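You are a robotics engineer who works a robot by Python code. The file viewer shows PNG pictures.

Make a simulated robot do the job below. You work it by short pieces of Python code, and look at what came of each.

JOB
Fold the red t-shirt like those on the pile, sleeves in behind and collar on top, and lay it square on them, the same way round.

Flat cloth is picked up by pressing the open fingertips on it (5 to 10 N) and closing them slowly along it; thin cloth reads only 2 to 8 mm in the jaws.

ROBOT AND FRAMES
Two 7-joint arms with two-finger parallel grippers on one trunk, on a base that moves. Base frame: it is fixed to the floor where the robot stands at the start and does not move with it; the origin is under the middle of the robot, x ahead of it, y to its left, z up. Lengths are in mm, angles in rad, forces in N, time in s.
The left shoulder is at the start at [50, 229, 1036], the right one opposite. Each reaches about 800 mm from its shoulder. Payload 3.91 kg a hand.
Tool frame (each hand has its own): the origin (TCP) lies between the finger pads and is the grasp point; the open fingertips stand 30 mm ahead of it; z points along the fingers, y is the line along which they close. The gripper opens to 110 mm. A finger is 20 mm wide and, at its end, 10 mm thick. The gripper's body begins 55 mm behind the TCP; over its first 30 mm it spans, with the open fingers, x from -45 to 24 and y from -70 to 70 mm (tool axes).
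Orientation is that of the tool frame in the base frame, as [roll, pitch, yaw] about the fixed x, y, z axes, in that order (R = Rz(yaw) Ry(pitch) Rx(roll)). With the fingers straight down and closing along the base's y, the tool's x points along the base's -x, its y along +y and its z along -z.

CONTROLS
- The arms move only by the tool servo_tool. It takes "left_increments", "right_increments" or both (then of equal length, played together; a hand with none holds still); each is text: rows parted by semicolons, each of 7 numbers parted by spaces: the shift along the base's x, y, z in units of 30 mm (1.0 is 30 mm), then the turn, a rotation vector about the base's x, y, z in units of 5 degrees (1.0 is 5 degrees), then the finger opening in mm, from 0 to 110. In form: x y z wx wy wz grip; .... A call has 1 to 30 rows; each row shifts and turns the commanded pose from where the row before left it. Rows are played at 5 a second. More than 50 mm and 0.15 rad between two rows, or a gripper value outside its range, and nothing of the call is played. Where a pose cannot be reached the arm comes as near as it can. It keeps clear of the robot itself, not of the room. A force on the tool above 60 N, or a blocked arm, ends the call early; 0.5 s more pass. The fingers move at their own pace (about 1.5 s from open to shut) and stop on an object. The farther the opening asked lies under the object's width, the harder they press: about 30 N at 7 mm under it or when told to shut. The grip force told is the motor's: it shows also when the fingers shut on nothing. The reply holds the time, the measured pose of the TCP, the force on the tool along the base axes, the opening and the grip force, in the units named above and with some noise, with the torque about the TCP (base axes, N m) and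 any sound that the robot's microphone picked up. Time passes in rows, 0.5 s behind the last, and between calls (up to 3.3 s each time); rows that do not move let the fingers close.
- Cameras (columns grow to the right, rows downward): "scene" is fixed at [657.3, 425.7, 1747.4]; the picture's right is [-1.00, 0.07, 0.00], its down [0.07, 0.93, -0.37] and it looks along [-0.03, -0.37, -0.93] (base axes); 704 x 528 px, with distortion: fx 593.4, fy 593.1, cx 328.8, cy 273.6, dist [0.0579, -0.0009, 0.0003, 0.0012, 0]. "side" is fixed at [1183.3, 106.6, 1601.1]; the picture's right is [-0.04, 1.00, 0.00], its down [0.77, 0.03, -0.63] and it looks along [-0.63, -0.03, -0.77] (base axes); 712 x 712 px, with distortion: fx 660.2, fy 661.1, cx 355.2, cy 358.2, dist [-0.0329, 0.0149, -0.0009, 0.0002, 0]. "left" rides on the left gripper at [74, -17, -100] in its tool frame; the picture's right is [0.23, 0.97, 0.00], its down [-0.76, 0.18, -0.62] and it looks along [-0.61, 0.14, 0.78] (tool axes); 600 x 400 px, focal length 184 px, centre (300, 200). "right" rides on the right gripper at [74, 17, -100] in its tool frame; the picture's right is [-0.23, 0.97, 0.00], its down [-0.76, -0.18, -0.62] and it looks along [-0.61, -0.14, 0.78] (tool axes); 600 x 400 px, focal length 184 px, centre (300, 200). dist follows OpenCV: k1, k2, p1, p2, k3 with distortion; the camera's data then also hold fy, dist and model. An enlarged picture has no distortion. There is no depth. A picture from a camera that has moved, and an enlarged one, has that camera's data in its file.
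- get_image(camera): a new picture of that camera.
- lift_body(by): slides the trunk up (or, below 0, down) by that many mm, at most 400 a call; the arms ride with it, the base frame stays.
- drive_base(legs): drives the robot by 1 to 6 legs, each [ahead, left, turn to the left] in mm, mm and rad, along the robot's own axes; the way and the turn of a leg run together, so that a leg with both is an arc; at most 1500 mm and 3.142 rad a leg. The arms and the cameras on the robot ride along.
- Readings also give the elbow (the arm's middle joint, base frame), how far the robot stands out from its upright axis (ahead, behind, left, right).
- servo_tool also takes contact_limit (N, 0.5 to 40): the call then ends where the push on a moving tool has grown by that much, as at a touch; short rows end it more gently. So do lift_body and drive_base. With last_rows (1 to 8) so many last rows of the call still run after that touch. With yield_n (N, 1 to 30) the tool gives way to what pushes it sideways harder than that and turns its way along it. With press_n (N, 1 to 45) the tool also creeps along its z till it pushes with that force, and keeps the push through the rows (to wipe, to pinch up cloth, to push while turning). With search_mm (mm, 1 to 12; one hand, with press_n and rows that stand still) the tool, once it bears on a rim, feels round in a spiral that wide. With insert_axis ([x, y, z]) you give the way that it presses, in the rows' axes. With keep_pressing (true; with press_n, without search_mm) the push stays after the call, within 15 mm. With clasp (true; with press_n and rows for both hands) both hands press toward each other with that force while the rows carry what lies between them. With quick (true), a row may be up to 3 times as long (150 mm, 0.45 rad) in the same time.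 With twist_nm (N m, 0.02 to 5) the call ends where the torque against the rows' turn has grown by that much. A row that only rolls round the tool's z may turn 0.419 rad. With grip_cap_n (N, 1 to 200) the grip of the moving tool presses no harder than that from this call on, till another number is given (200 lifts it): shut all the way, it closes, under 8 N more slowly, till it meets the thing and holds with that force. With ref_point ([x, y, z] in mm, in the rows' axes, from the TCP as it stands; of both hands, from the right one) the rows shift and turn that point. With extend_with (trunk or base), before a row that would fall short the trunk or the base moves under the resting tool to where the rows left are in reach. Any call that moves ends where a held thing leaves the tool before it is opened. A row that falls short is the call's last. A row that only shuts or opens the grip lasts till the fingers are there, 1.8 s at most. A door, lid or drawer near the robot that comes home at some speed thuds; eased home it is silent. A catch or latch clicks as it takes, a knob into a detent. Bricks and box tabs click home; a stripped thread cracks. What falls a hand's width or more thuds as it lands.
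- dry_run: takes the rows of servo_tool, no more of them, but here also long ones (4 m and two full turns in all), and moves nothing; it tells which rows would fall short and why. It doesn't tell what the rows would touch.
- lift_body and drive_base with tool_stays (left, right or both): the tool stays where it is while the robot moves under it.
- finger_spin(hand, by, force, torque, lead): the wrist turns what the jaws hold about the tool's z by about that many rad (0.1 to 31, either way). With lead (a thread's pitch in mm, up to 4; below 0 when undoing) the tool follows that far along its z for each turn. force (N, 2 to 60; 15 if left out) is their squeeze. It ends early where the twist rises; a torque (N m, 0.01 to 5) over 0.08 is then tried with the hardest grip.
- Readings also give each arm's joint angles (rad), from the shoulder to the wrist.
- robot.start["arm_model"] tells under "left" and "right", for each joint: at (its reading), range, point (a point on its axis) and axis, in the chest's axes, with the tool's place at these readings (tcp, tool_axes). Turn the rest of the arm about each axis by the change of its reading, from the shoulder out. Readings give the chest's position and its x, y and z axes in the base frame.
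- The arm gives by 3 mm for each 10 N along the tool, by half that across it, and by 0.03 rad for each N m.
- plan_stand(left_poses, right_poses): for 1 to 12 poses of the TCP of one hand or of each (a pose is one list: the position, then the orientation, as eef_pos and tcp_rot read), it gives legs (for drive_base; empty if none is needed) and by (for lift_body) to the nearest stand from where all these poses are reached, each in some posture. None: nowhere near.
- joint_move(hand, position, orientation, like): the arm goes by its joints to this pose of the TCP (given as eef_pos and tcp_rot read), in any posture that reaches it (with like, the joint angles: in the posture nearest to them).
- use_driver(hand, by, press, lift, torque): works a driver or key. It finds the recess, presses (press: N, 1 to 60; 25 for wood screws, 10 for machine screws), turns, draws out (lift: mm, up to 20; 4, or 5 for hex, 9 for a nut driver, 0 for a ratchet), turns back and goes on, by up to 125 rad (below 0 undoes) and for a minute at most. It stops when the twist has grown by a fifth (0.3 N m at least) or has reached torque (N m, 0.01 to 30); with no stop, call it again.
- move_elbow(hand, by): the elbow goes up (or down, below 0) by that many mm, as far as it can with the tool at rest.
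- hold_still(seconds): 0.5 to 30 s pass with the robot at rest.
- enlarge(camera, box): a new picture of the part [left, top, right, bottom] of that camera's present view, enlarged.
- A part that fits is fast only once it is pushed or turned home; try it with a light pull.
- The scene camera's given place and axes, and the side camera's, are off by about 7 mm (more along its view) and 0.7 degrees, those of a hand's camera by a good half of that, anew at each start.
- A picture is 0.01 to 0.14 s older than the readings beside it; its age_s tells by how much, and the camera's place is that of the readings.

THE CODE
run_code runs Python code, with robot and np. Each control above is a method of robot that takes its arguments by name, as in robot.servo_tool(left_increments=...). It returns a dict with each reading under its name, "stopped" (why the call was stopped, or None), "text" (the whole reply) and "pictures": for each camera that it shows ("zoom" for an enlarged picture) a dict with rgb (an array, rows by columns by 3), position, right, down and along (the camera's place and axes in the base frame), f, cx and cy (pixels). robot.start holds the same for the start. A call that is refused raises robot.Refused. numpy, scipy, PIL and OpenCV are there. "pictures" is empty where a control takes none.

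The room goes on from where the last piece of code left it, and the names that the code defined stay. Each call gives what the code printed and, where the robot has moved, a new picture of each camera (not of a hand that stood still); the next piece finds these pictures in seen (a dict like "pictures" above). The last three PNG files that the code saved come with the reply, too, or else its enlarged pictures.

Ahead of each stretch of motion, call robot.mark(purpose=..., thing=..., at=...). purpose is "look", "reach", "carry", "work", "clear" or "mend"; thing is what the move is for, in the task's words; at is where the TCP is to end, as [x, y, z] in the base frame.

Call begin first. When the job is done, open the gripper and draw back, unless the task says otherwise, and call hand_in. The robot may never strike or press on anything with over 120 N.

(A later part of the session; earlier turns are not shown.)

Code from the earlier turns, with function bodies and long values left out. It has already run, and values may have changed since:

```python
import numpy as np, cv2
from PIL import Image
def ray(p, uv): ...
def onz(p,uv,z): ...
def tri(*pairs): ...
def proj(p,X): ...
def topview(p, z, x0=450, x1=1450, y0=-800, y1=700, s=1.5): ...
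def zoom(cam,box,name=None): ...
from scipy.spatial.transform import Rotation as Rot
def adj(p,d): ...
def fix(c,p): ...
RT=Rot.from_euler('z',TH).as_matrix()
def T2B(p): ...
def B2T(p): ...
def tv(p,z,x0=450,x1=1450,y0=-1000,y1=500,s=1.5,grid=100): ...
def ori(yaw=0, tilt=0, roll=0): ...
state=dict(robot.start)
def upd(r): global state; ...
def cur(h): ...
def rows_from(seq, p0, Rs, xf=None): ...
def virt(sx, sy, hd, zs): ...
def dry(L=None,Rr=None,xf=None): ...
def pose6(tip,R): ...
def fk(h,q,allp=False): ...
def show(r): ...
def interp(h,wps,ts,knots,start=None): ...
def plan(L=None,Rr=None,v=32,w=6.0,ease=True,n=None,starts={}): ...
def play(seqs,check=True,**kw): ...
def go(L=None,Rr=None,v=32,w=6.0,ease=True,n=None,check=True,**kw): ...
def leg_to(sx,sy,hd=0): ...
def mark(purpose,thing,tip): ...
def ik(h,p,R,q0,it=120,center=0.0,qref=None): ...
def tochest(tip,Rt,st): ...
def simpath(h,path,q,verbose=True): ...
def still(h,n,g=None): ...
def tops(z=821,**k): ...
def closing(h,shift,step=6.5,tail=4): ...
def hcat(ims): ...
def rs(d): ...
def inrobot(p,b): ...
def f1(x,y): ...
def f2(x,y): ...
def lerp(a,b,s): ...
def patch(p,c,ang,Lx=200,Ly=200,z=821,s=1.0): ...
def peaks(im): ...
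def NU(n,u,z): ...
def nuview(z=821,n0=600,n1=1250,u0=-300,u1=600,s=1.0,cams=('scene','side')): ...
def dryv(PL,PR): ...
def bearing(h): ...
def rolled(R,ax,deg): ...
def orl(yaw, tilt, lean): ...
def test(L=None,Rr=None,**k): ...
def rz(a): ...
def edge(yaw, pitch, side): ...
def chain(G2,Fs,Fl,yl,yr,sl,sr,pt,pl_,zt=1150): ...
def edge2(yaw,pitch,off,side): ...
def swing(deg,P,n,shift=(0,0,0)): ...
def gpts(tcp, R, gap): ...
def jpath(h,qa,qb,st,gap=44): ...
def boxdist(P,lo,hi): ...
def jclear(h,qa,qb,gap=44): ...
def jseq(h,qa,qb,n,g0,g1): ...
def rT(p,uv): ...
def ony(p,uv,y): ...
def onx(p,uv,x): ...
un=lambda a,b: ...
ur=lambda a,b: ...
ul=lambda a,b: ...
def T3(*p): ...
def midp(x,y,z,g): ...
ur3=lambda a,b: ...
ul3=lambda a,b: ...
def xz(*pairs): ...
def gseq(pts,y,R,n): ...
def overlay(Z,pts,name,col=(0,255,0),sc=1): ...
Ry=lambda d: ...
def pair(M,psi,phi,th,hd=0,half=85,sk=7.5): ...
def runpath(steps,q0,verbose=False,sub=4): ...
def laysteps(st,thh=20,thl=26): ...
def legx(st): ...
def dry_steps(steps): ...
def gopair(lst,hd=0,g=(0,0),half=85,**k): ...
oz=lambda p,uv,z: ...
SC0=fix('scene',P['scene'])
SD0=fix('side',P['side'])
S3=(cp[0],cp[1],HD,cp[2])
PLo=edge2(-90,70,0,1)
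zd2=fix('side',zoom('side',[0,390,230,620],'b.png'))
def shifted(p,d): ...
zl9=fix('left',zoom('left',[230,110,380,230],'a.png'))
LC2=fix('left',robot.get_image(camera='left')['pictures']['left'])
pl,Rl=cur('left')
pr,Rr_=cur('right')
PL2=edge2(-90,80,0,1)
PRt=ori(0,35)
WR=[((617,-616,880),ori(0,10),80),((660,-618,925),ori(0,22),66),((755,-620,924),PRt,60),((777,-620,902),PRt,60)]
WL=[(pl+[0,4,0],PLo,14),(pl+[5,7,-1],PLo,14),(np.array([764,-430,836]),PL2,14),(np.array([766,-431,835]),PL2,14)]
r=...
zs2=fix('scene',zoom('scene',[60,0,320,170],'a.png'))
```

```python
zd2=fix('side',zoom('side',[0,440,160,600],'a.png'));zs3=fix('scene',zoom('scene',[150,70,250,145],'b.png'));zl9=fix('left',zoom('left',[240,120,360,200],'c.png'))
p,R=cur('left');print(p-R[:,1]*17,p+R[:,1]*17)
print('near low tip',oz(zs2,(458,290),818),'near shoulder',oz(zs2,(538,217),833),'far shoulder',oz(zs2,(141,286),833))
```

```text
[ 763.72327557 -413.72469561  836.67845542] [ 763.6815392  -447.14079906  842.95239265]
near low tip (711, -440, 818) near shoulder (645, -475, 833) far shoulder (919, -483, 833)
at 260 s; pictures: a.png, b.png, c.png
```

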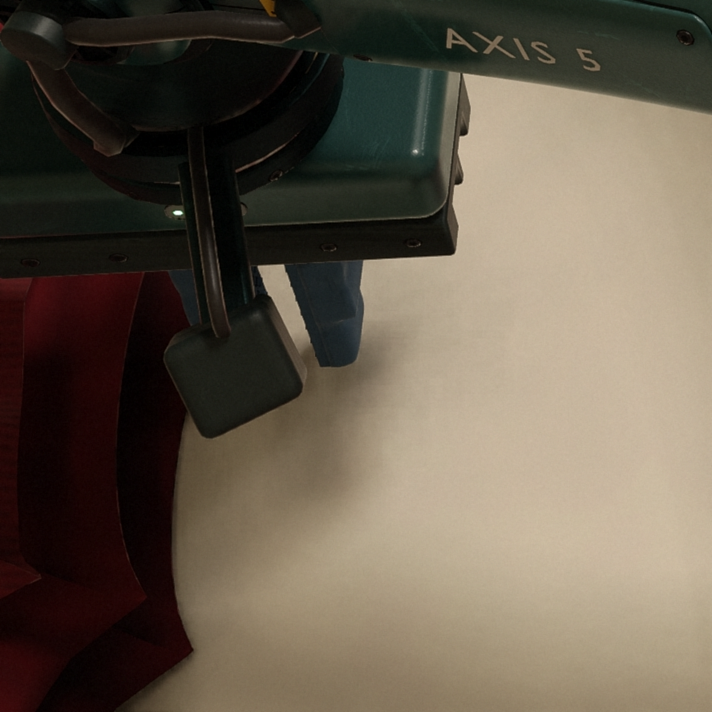

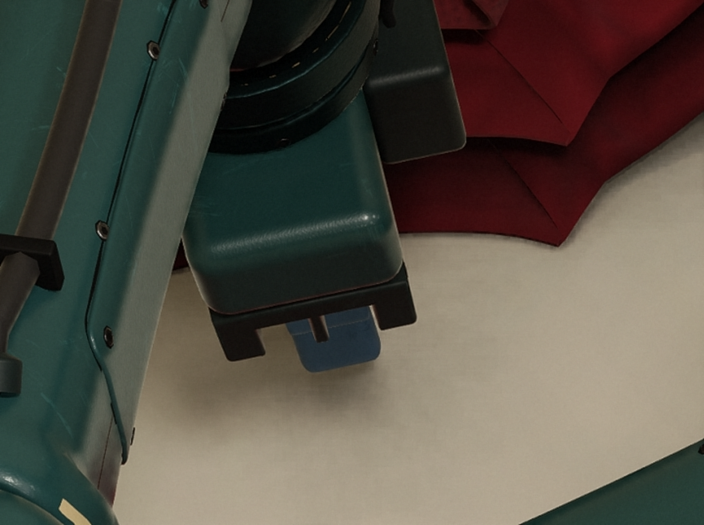

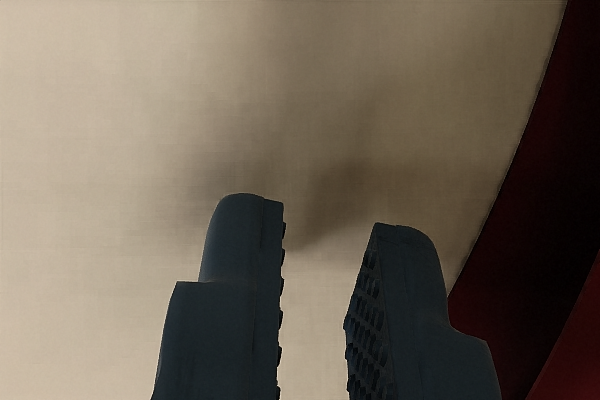

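```python
print('rear fingertip far-outer corner',T3((zs3,(309,373)),(zd2,(353,364))))
print('far low tip',oz(zd2,(193,651),821),'mid',oz(zd2,(146,598),842),'ours',oz(zd2,(41,579),866))
```

```text
rear fingertip far-outer corner (array([ 782., -406.,  830.]), [0.1, 0.1])
far low tip (858, -442, 821) mid (850, -448, 842) ours (852, -465, 866)
at 260 s; pictures: none, as the robot has not moved
```

```python
r=go([((769,-423,841),PL2,14),((775,-424,833),PL2,14),((775,-432,833),PL2,14),((775,-451,833),PL2,14)],None,v=4.5,contact_limit=16)
zs2=fix('scene',zoom('scene',[60,0,320,170],'a.png'));zd2=fix('side',zoom('side',[0,440,160,600],'b.png'))
```

```text
t 262.6 stopped: None
  left tip [ 776.  -449.3  831.6] z [ 0.   -0.16 -0.99] y [-0.   -0.99  0.16] F [-0.2  5.3  0.5] gap 12.8 gf 0.1 q [ 1.    1.13 -1.21  1.97  1.24 -1.36 -1.23] elb [ 856. -124. 1069.]
  right tip [ 777.6 -620.6  873.7] z [ 0.57 -0.   -0.82] y [0.01 1.   0.  ] F [-0.  -1.8  3.3] gap 60.4 gf 0.2 q [ 1.14 -0.31 -0.95  0.72  0.9  -1.1  -0.29] elb [ 366. -529. 1033.]
  base [ 323.3 -194.8] -63.2 chest z 1143.0 out [630.0, 300.0, 570.0, 300.0]
at 263 s; pictures: scene, left, side, a.png, b.png
```

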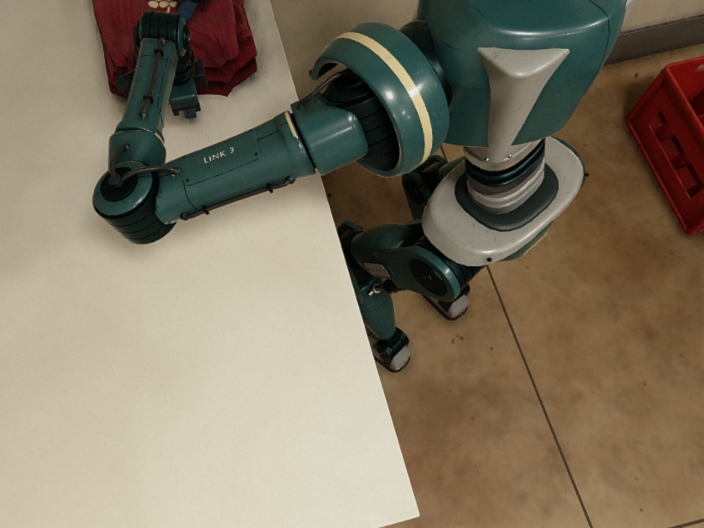

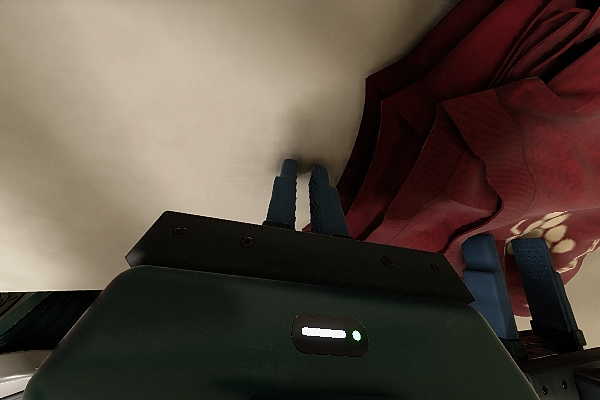

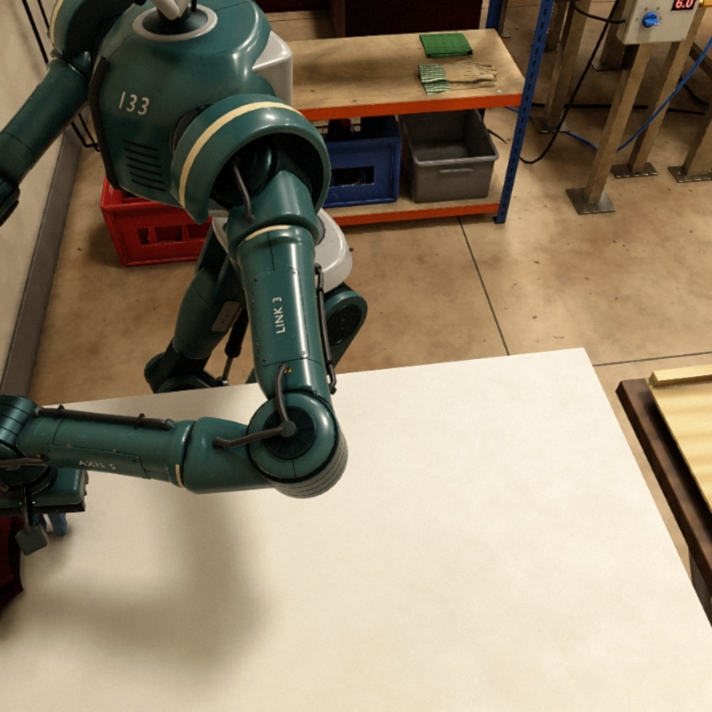

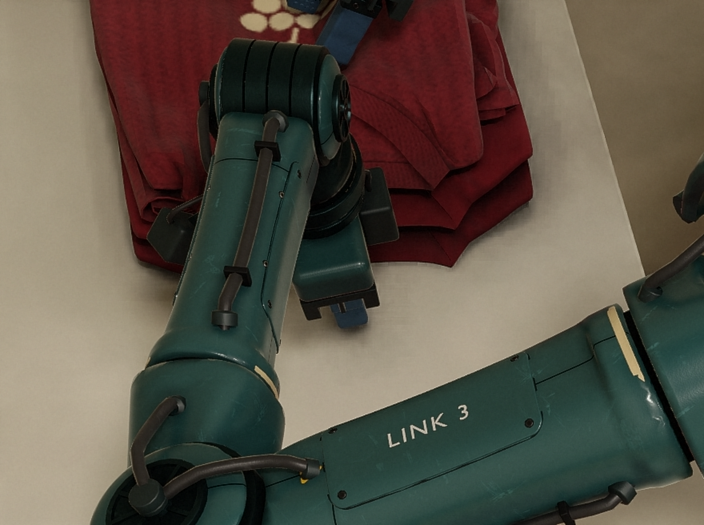

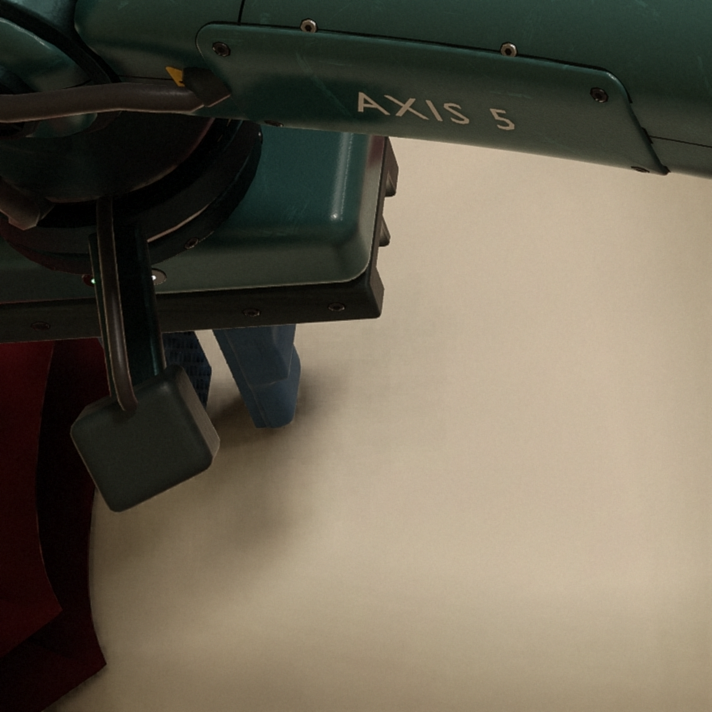

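```python
zs3=fix('scene',zoom('scene',[170,40,270,115],'a.png'))
print('near low tip',oz(zs2,(451,267),818),'(was 712,-459)','far low tip',oz(zd2,(106,664),821),'(was 859,-460)','mid',oz(zd2,(63,611),842))
print('ours near tip',oz(zs2,(432,190),865),'mid near tip',oz(zs2,(453,229),840))
RC=fix('right',robot.get_image(camera='right')['pictures']['right'])
Image.fromarray(cv2.resize(RC['rgb'][::-1,::-1].copy(),None,fx=2,fy=2,interpolation=cv2.INTER_CUBIC)).save('b.png')
LC2=fix('left',robot.get_image(camera='left')['pictures']['left'])
Image.fromarray(cv2.resize(LC2['rgb'],None,fx=2,fy=2,interpolation=cv2.INTER_CUBIC)).save('c.png')
```

```text
near low tip (712, -460, 818) (was 712,-459) far low tip (858, -464, 821) (was 859,-460) mid (851, -469, 842)
ours near tip (712, -488, 865) mid near tip (704, -473, 840)
at 263 s; pictures: a.png, b.png, c.png
```

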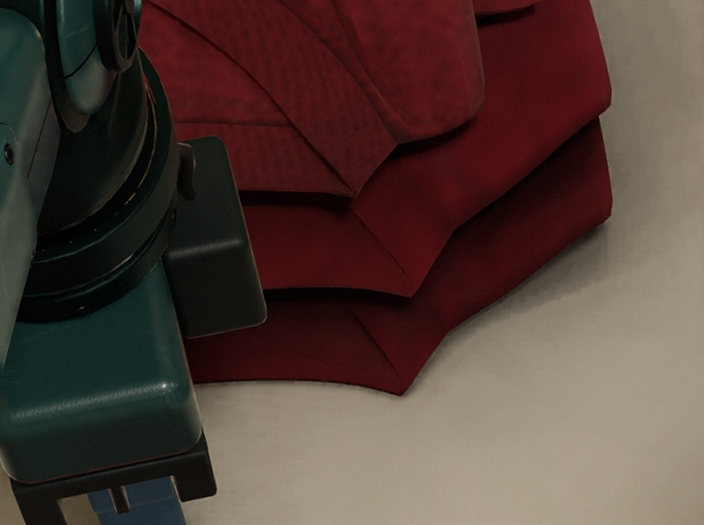

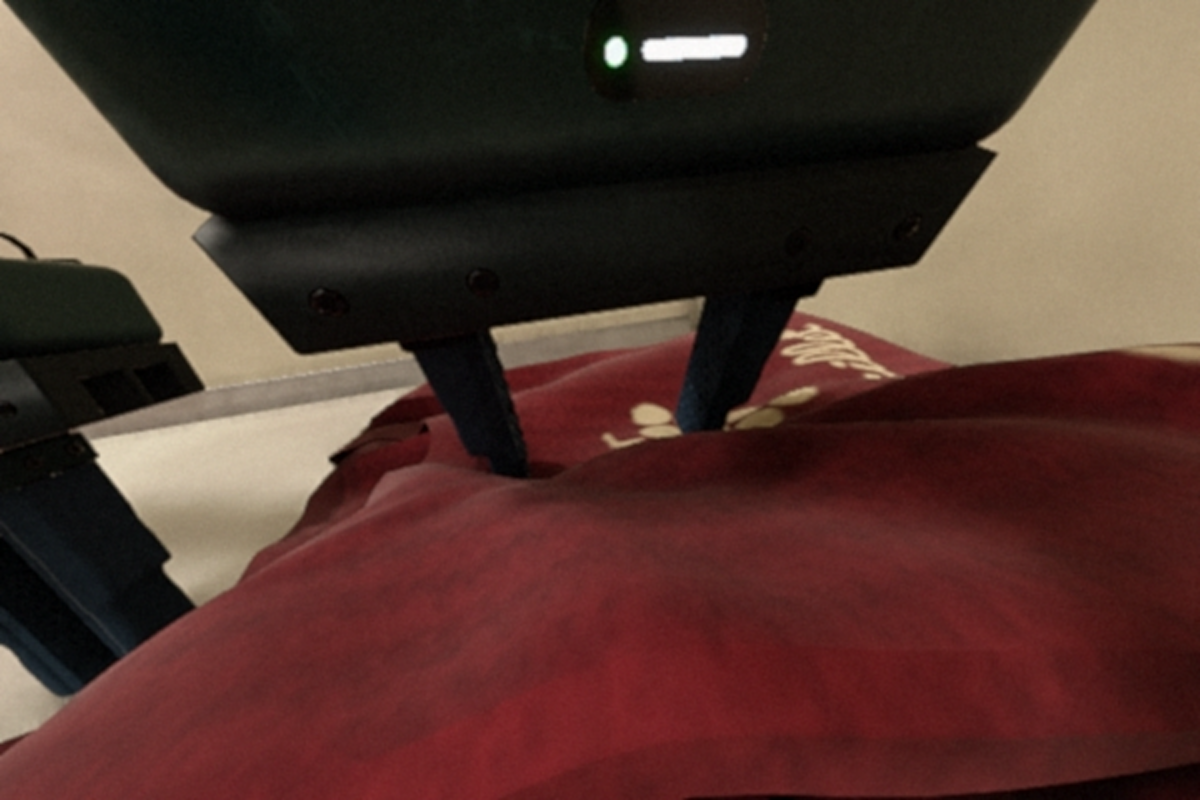

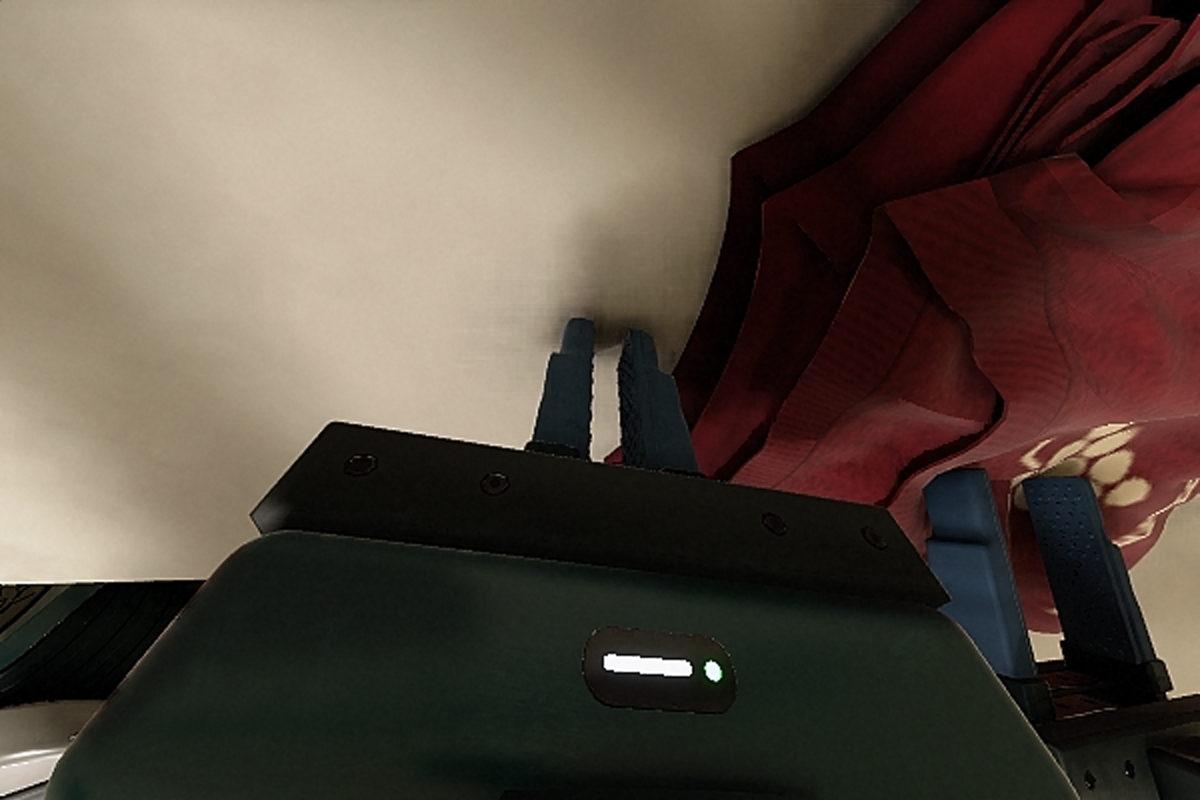

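```python
pl,Rl=cur('left');pr,Rr_=cur('right')
WL=[(pl+[0,14,2],PL2,14),(pl+[4,30,60],PL2,30),((800,-410,1050),edge2(-90,72,0,1),60)]
WR=[(pr+[-2,0,16],PRt,60),(pr+[-20,2,65],ori(0,30),60),((660,-605,1020),ori(0,8),60)]
test(WL,WR,v=24)
mark('clear','red t-shirt',(660,-605,1020))
r=go(WL,WR,v=24)
if r is not None:
    LC=fix('left',robot.get_image(camera='left')['pictures']['left']);RC=fix('right',robot.get_image(camera='right')['pictures']['right'])
    kw=dict(x0=580,x1=1000,y0=-900,y1=-400,s=0.8,grid=50)
    Image.fromarray(np.hstack([tv(LC,880,**kw),tv(RC,872,**kw)])).save('a.png')
    zs2=fix('scene',zoom('scene',[60,0,290,150],'b.png'))
```

```text
12 every row is in reach
t 266.3 stopped: None
  left tip [ 799.7 -412.6 1050.1] z [ 0.   -0.31 -0.95] y [ 0.   -0.95  0.31] F [-0.1 -0.1 -0.7] gap 58.4 gf 0.1 q [ 1.34  1.34 -0.9   2.08  1.66 -1.68 -1.3 ] elb [ 860.  -77. 1136.]
  right tip [ 660.4 -603.3 1020.1] z [ 0.14  0.01 -0.99] y [-0.    1.    0.01] F [0.1 0.2 0.7] gap 60.0 gf 0.1 q [ 1.51 -0.19 -1.06  0.95  1.21 -1.81 -0.04] elb [ 349. -574. 1134.]
  base [ 323.3 -194.8] -63.2 chest z 1143.4 out [580.0, 300.0, 600.0, 300.0]
at 266 s; pictures: scene, right, left, side, a.png, b.png
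```

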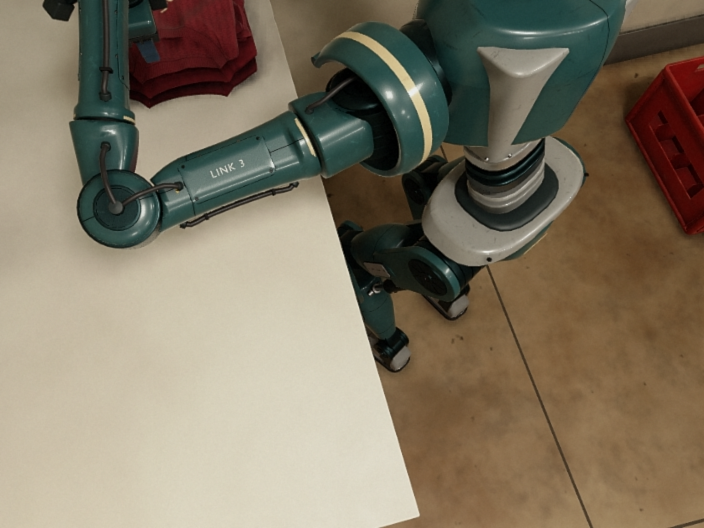

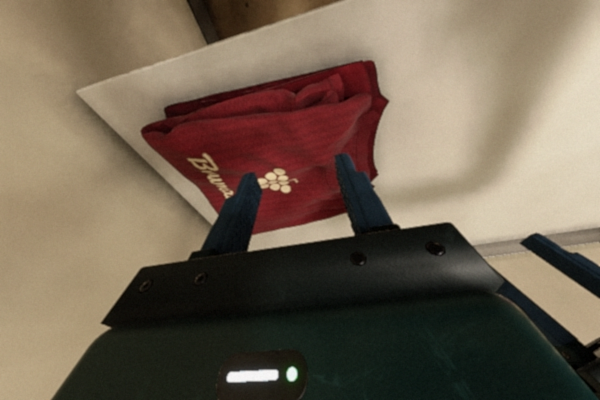

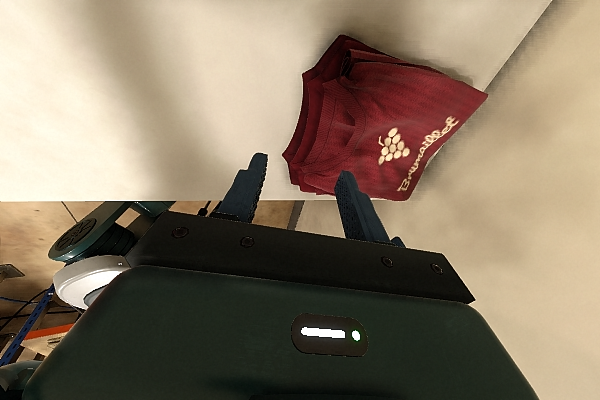

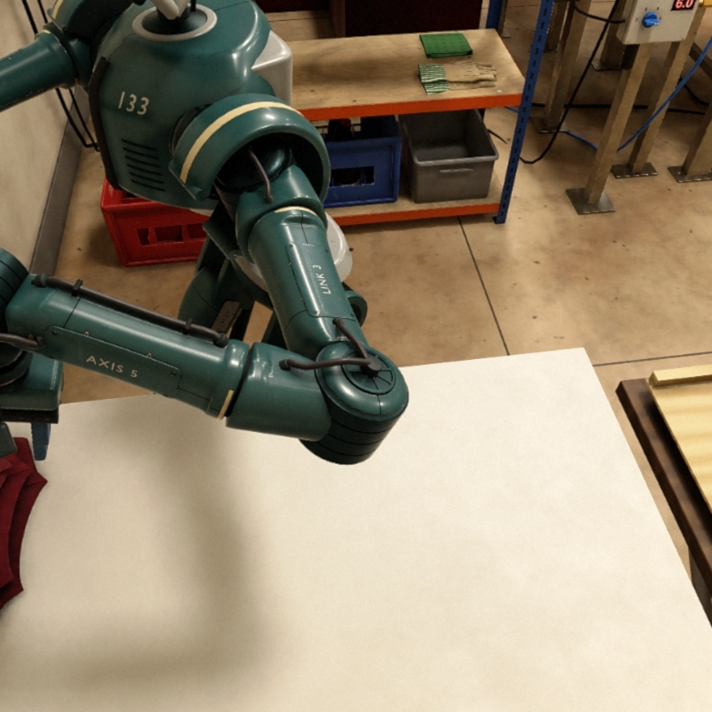

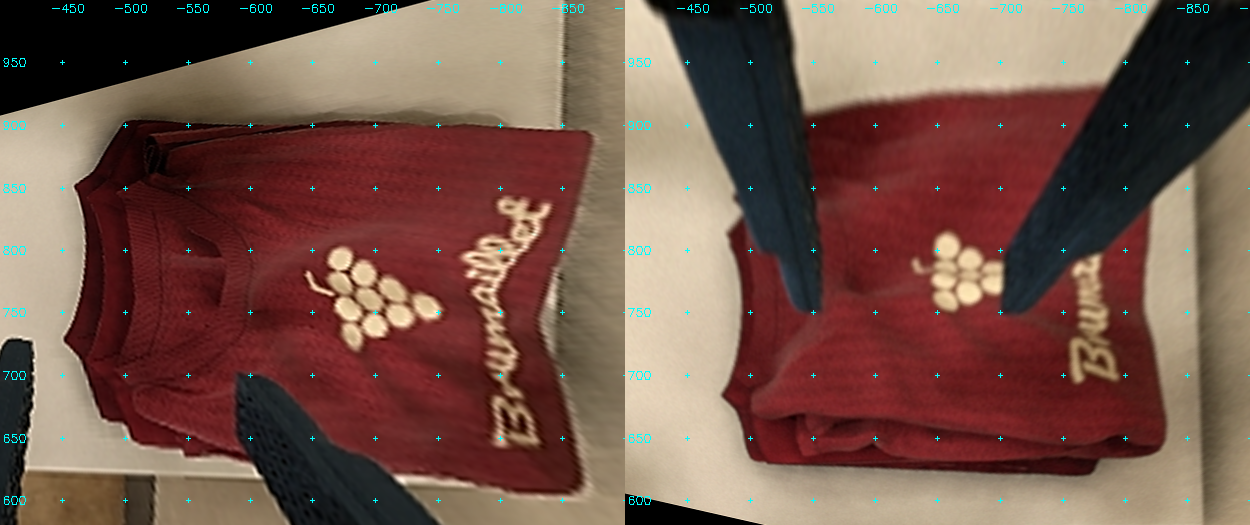

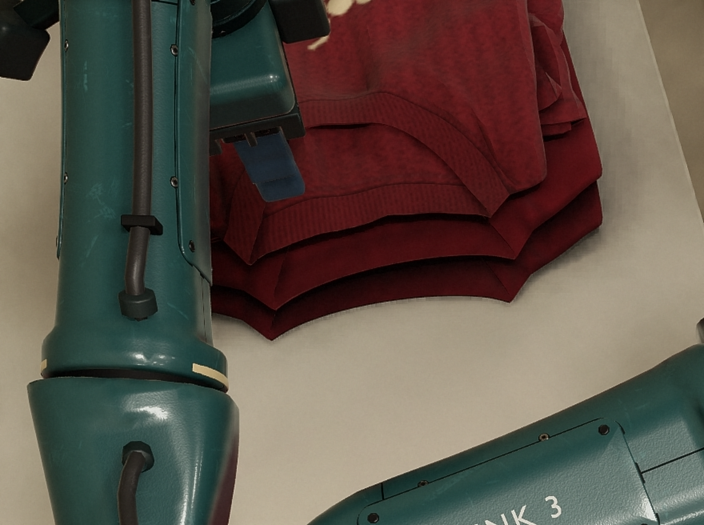

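```python
zrA=fix('right',zoom('right',[120,40,405,230]));zlA=fix('left',zoom('left',[245,25,515,205]))
Image.fromarray(cv2.resize(zrA['rgb'],None,fx=2,fy=2,interpolation=cv2.INTER_CUBIC)).save('a.png')
Image.fromarray(cv2.resize(zlA['rgb'],None,fx=2,fy=2,interpolation=cv2.INTER_CUBIC)).save('b.png')
zrB=fix('right',zoom('right',[130,80,250,160]))
g=lambda im:np.clip(255*(im/255.)**0.65,0,255).astype(np.uint8)
Image.fromarray(g(cv2.resize(zrB['rgb'],None,fx=2,fy=2,interpolation=cv2.INTER_CUBIC))).save('c.png')
```

```text
at 266 s; pictures: a.png, b.png, c.png
```

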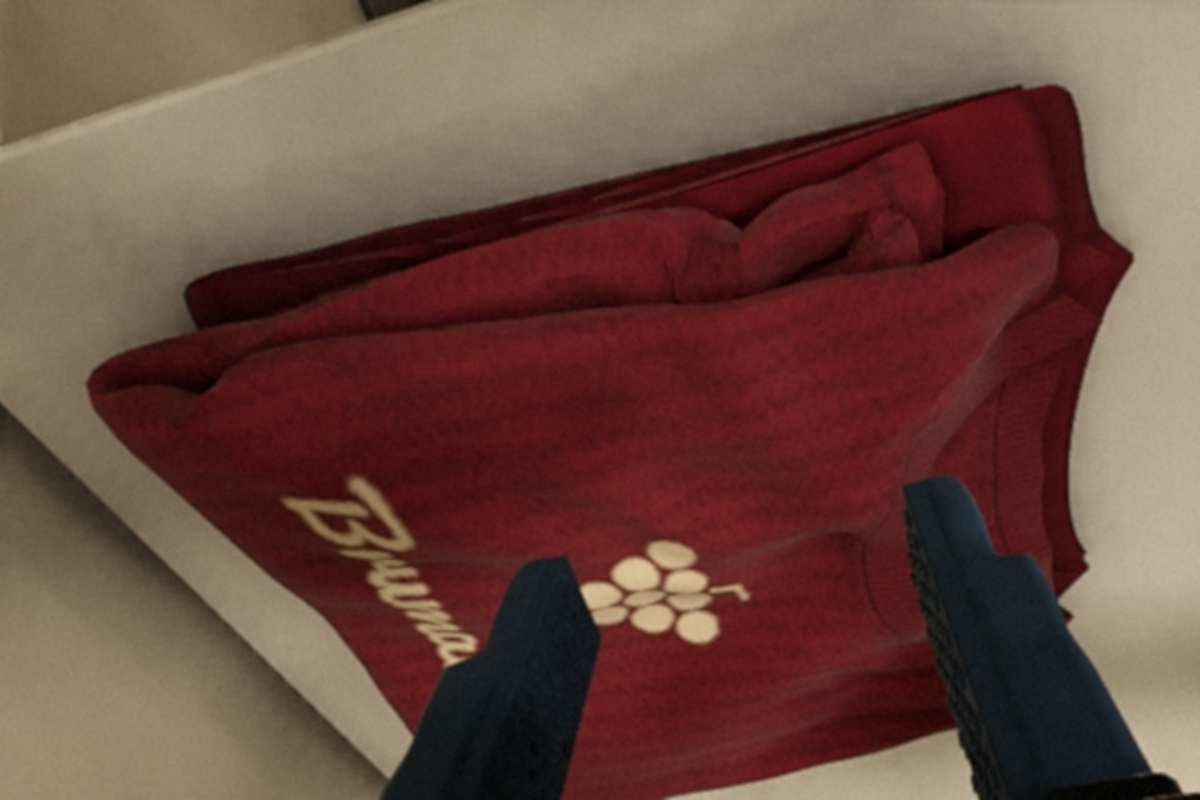

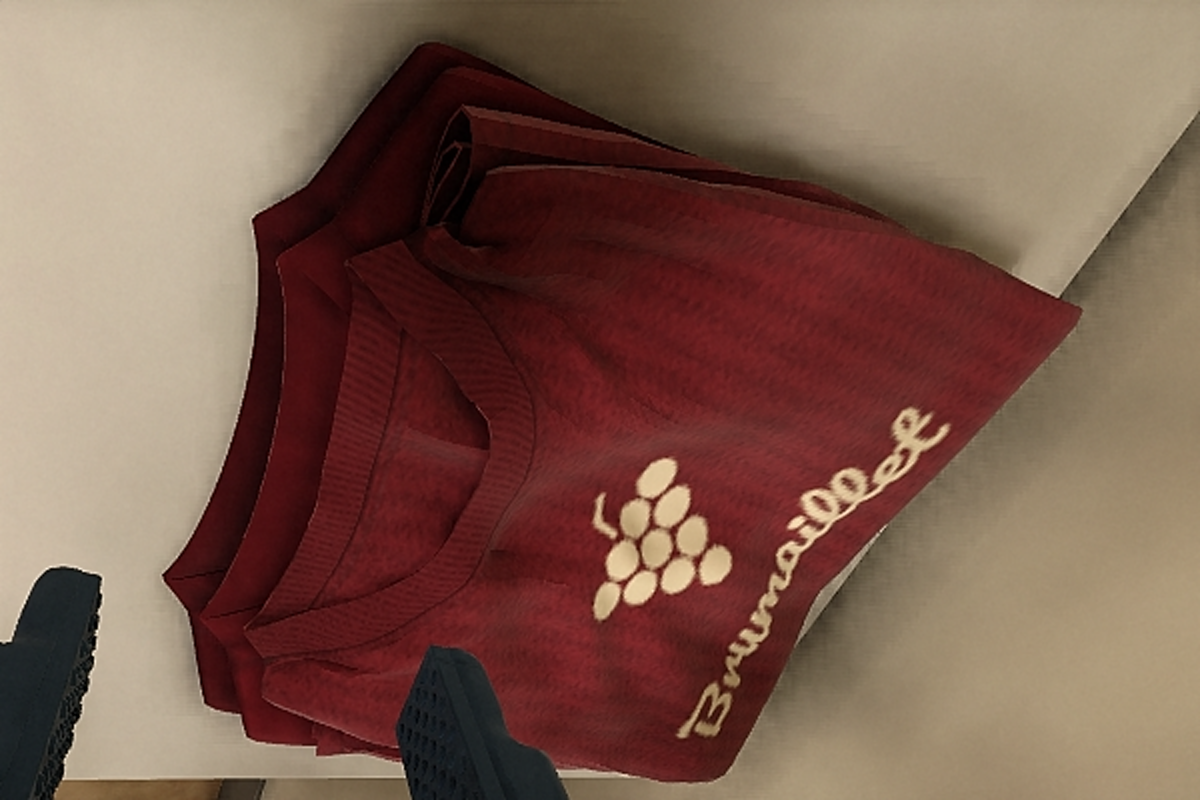

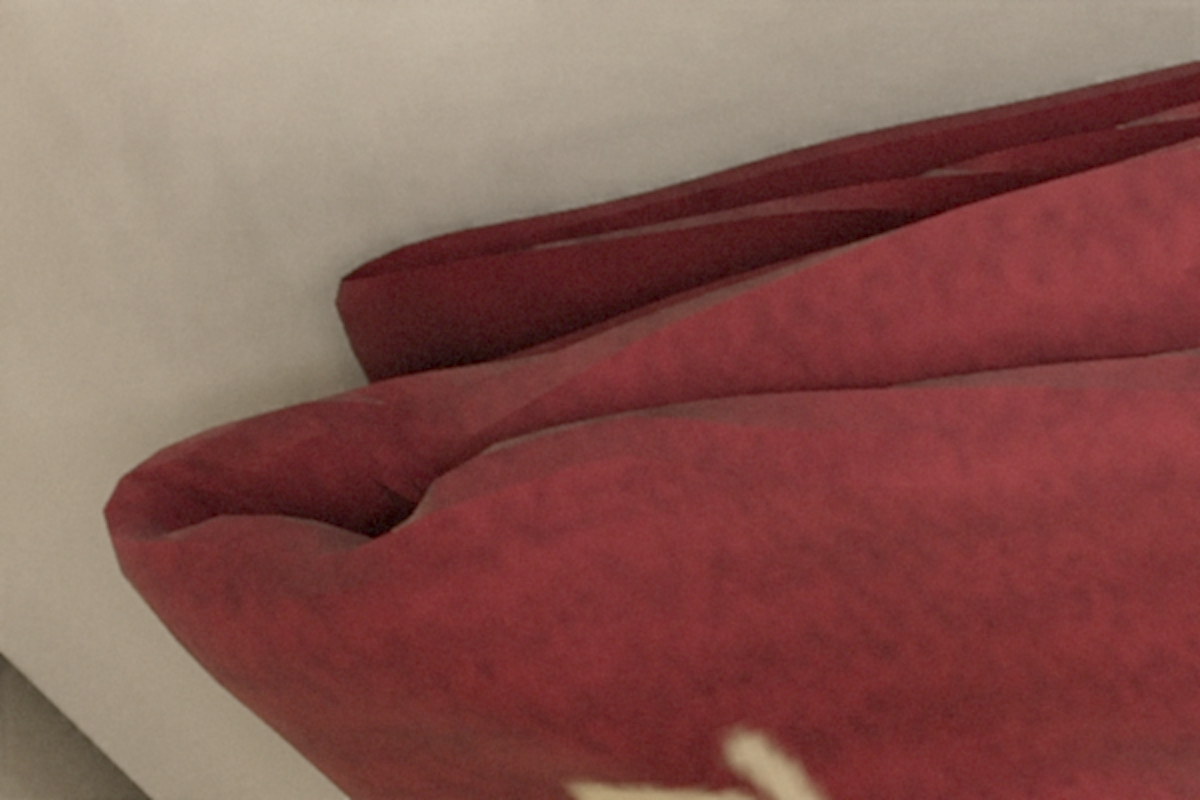

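```python
from scipy.optimize import least_squares
zdC=fix('side',zoom('side',[0,420,200,620]))
H=lambda a,b:(a/2,b/2)
obs={'lowN':[(zs2,(511,302)),('R',H(1132,258)),('L',H(163,575))],
     'lowF':[(zs2,(272,341)),('L',H(253,218))],
     'midN':[(zs2,(515,261)),('L',H(202,618))],
     'midF':[(zs2,(275,310)),('L',H(278,260))],
     'ourN':[(zs2,(489,218)),('L',H(245,632))],
     'ourF':[(zs2,(248,265)),('L',H(346,263))],
     'stem':[(zs2,(309,48)),('R',H(747,598)),('L',H(603,495))],
     'grapeN':[('R',H(672,555)),('L',H(606,600))],
     'grapeF':[('R',H(697,627)),('L',H(657,478))],
     'lowS':[(zs2,(602,224)),('R',H(1066,90)),('L',H(208,706))],
     'ourS':[(zs2,(546,180)),('R',H(1052,232)),('L',H(266,695))],
     'hemN':[(zs2,(586,118)),('R',H(918,143)),('L',H(317,754))],
     'Bfoot':[('R',H(283,499)),('L',H(714,737))],
     'Btop':[('R',H(352,479)),('L',H(680,738))]}
zfix={'lowN':818,'lowF':821,'midN':840,'midF':842}
names=list(obs)
def cams(x):
    out={}
    for k,(nm,Z) in enumerate((('L',zlA),('R',zrA))):
        q=dict(Z);Rq=Rot.from_rotvec(x[6*k+3:6*k+6]/1000).as_matrix();q['position']=np.array(Z['position'])+RT@x[6*k:6*k+3]
        for a in('right','down','along'): q[a]=Rq@np.array(Z[a])
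        out[nm]=q
    return out
def resid(x):
    C=cams(x);r=list(x[:3]/12)+list(x[3:6]/8)+list(x[6:9]/8)+list(x[9:12]/8)
    for i,n in enumerate(names):
        X=x[12+3*i:15+3*i]
        for c,uv in obs[n]:
            c=C[c] if isinstance(c,str) else c;r+=list((proj(c,T2B(X))[0]-uv)/2)
        if n in zfix: r.append((X[2]-zfix[n])/1.5)
    return np.array(r)
x0=np.r_[np.zeros(12),np.concatenate([T3(*[(cams(np.zeros(12))[c] if isinstance(c,str) else c,uv) for c,uv in obs[n]])[0] for n in names])]
s=least_squares(resid,x0,loss='soft_l1');print(s.x[:12].round(1),np.abs(s.fun).max())
for i,n in enumerate(names): print(n,s.x[12+3*i:15+3*i].round(0))
C=cams(s.x)
print('near fold corner',T3((C['R'],H(88,388)),(C['L'],H(725,775))),[oz(C['R'],H(88,388),z) for z in(870,880,890)])
print('pile low fold corner',[oz(C['R'],H(185,292),z) for z in(825,830,835)])
print('far fold corner',[oz(C['L'],H(1081,312),z) for z in(880,890,900)])
print('mid fold',T3((C['R'],H(325,615)),(C['L'],H(820,590))),[oz(C['L'],H(820,590),z) for z in(870,880,890)])
kw=dict(x0=600,x1=980,y0=-900,y1=-420,s=0.8,grid=50)
Image.fromarray(np.hstack([tv(C['L'],885,**kw),tv(C['R'],885,**kw)])).save('a.png')
```

```text
[ 8.8 14.2 -7.3  0.2  3.2 17.8  1.8 -3.4 -1.9 -0.6 -2.9 -2.9] 2.228726421528077
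lowN [ 711. -459.  818.]
lowF [ 857. -464.  821.]
midN [ 703. -472.  840.]
midF [ 849. -469.  842.]
ourN [ 712. -483.  868.]
ourF [ 856. -483.  868.]
stem [ 795. -635.  872.]
grapeN [ 752. -656.  887.]
grapeF [ 806. -661.  872.]
lowS [ 646. -492.  833.]
ourS [ 675. -505.  865.]
hemN [ 641. -545.  866.]
Bfoot [ 682. -770.  905.]
Btop [ 681. -744.  905.]
near fold corner (array([ 642., -819.,  891.]), [5.2, 5.2]) [(644, -832, 870), (641, -823, 880), (639, -814, 890)]
pile low fold corner [(634, -810, 825), (633, -806, 830), (632, -803, 835)]
far fold corner [(910, -845, 880), (909, -827, 890), (908, -809, 900)]
mid fold (array([ 760., -824.,  868.]), [2.6, 2.6]) [(761, -825, 870), (765, -809, 880), (769, -792, 890)]
at 266 s; pictures: a.png
```

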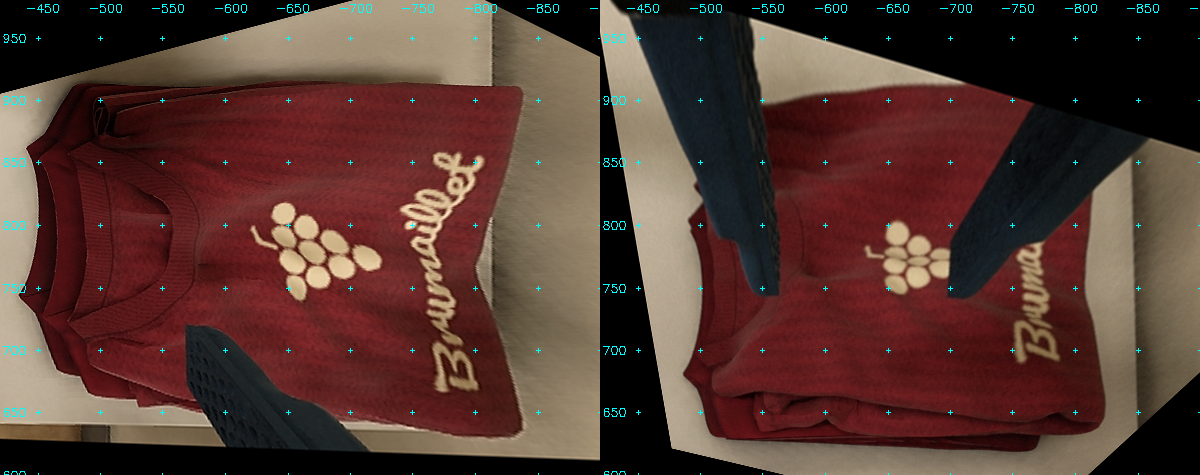

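```python
zrC=zoom('right',[175,140,305,227]);zlC=zoom('left',[365,105,485,205])
def adjc(Z,k):
    q=dict(fix('left' if k==0 else 'right',Z));x=s.x;Rq=Rot.from_rotvec(x[6*k+3:6*k+6]/1000).as_matrix();q['position']=np.array(q['position'])+RT@x[6*k:6*k+3]
    for a in('right','down','along'): q[a]=Rq@np.array(q[a])
    return q
ZRc=adjc(zrC,1);ZLc=adjc(zlC,0)
kw=dict(x0=660,x1=860,y0=-830,y1=-610,s=0.6,grid=1000)
ims={z:(tv(ZLc,z,**kw).astype(np.float32),tv(ZRc,z,**kw).astype(np.float32)) for z in range(860,921,2)}
def ncc(a,b,w=41):
    a=a[...,1];b=b[...,1];f=lambda m:cv2.blur(m,(w,w))
    ma,mb=f(a),f(b);va=f(a*a)-ma*ma;vb=f(b*b)-mb*mb
    return (f(a*b)-ma*mb)/np.sqrt(va*vb+1e4)
zz=np.array(list(ims));S=np.array([ncc(*ims[z]) for z in zz]);best=zz[S.argmax(0)];sc=S.max(0)
for x in range(820,669,-20):
    print(x,' '.join(('%4d'%best[int((860-x)/0.6),int((-610-y)/0.6)] if sc[int((860-x)/0.6),int((-610-y)/0.6)]>0.7 else '   .') for y in range(-630,-821,-20)))
Image.fromarray(np.vstack([np.hstack(ims[z]) for z in(876,900)]).astype(np.uint8)).save('a.png')
```

```text
820    .  872  872    .    .    .    .    .    .  888
800  872  872  872  872  872    .    .    .    .  882
780  876    .    .    .    .    .    .    .  912  880
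760    .  886  886  886    .    .  890    .  908  878
740    .  888  886    .    .    .  888  890  910  880
720    .    .    .    .    .    .    .    .    .  888
700    .    .    .    .    .  904    .  902    .    .
680    .    .    .    .    .  904  906  904    .    .
at 266 s; pictures: a.png
```

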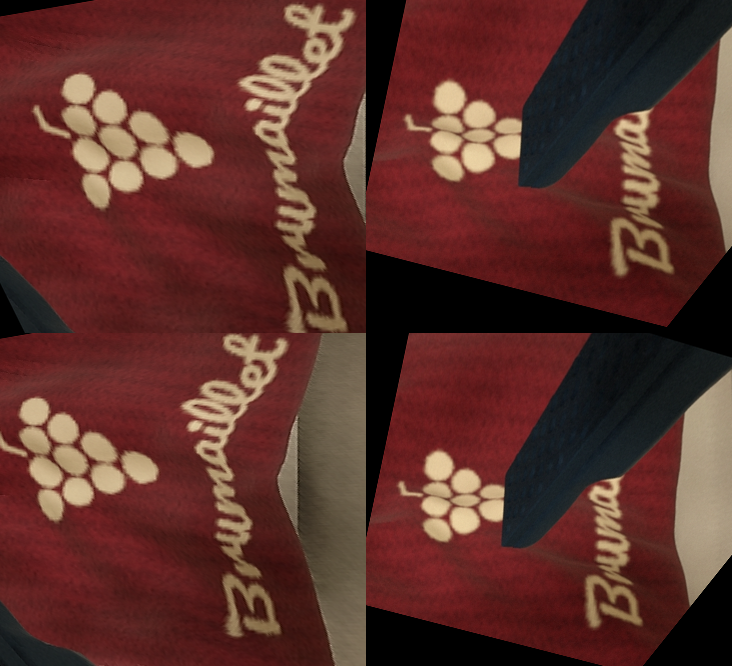

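```python
kw=dict(x0=600,x1=860,y0=-330,y1=0,s=1.0,grid=1000)
ims={z:(tv(SC0,z,**kw).astype(np.float32),tv(SD0,z,**kw).astype(np.float32)) for z in range(820,881,2)}
zz=np.array(list(ims));S=np.array([ncc(*ims[z],w=29) for z in zz]);best=zz[S.argmax(0)];sc=S.max(0)
for x in range(800,619,-20):
    print(x,' '.join(('%4d'%(best[int(860-x),int(-y)]-817) if sc[int(860-x),int(-y)]>0.8 else '   .') for y in range(-70,-291,-20)))
```

```text
800    .   35    .    .    .    .    .    .    3    3    3    3
780    .   33   31   31   29   25    .    .    .    .    .    .
760    .   29   29   31   29   27   25   25   27   29   33   39
740    .   27   27   29   31   29   27   27   27   29   33   37
720    .    .    .    .   39   37   37    .   29   29   31   29
700    .    .    .   55   39   39   41    .    .   29   29   19
680    .    .    .   25    7   41   43    .    .    .    .   17
660    .    .   21   23    .    .   41    .    .    .    .   15
640    .    .    .   23    .   39   37    .    .    .    .   15
620    .    .    .    .    .    .   35    .    .    .    .   13
at 266 s; pictures: none, as the robot has not moved
```

```python
z1=zoom('right',[280,55,390,128]);z2=zoom('scene',[200,0,280,80]);z3=zoom('left',[325,35,415,95])
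Image.fromarray(g(cv2.resize(z1['rgb'],None,fx=1.6,fy=1.6,interpolation=cv2.INTER_CUBIC))).save('a.png')
Image.fromarray(g(z2['rgb'])).save('b.png')
Image.fromarray(g(cv2.resize(z3['rgb'],None,fx=1.6,fy=1.6,interpolation=cv2.INTER_CUBIC))).save('c.png')
```

```text
at 266 s; pictures: a.png, b.png, c.png
```

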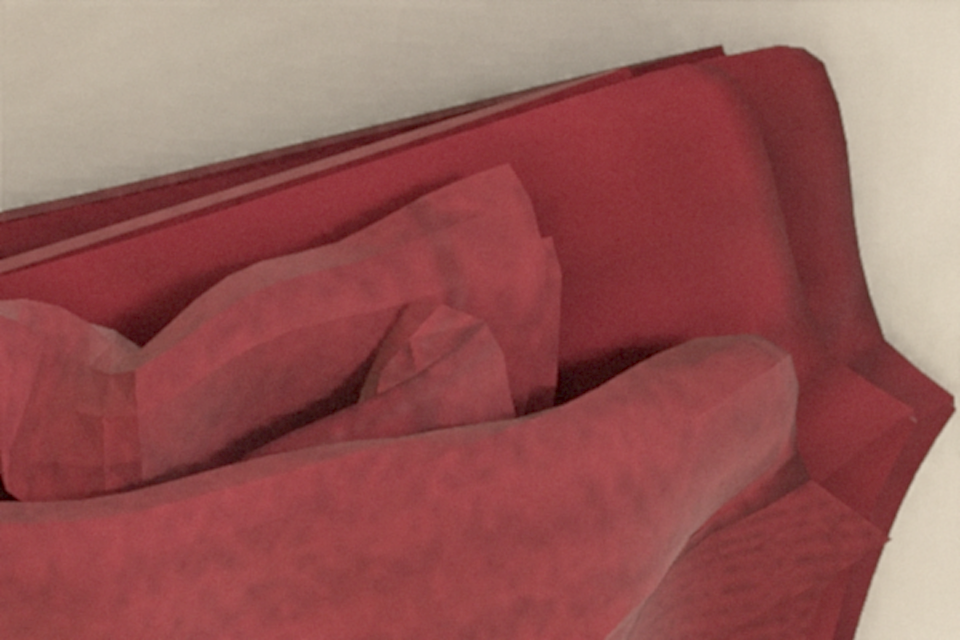

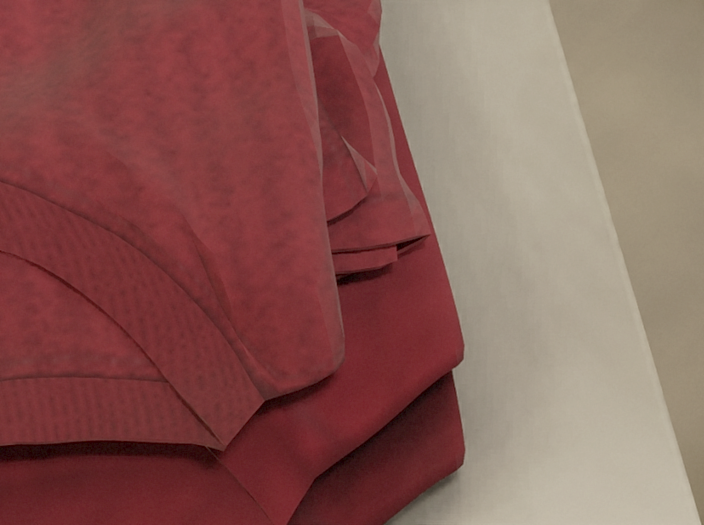

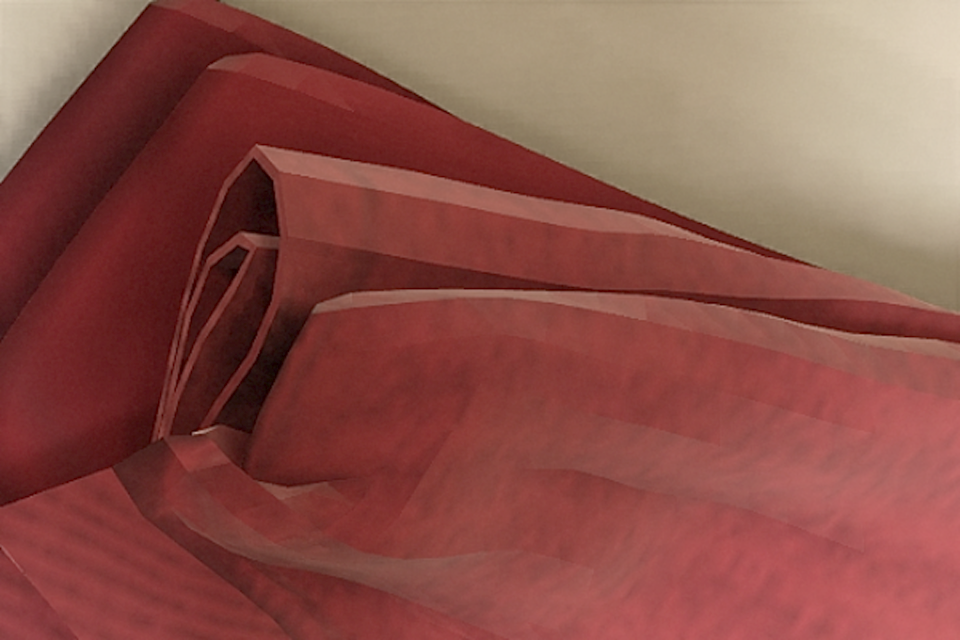

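Request:
hand_in()

```text
Handed in.
```

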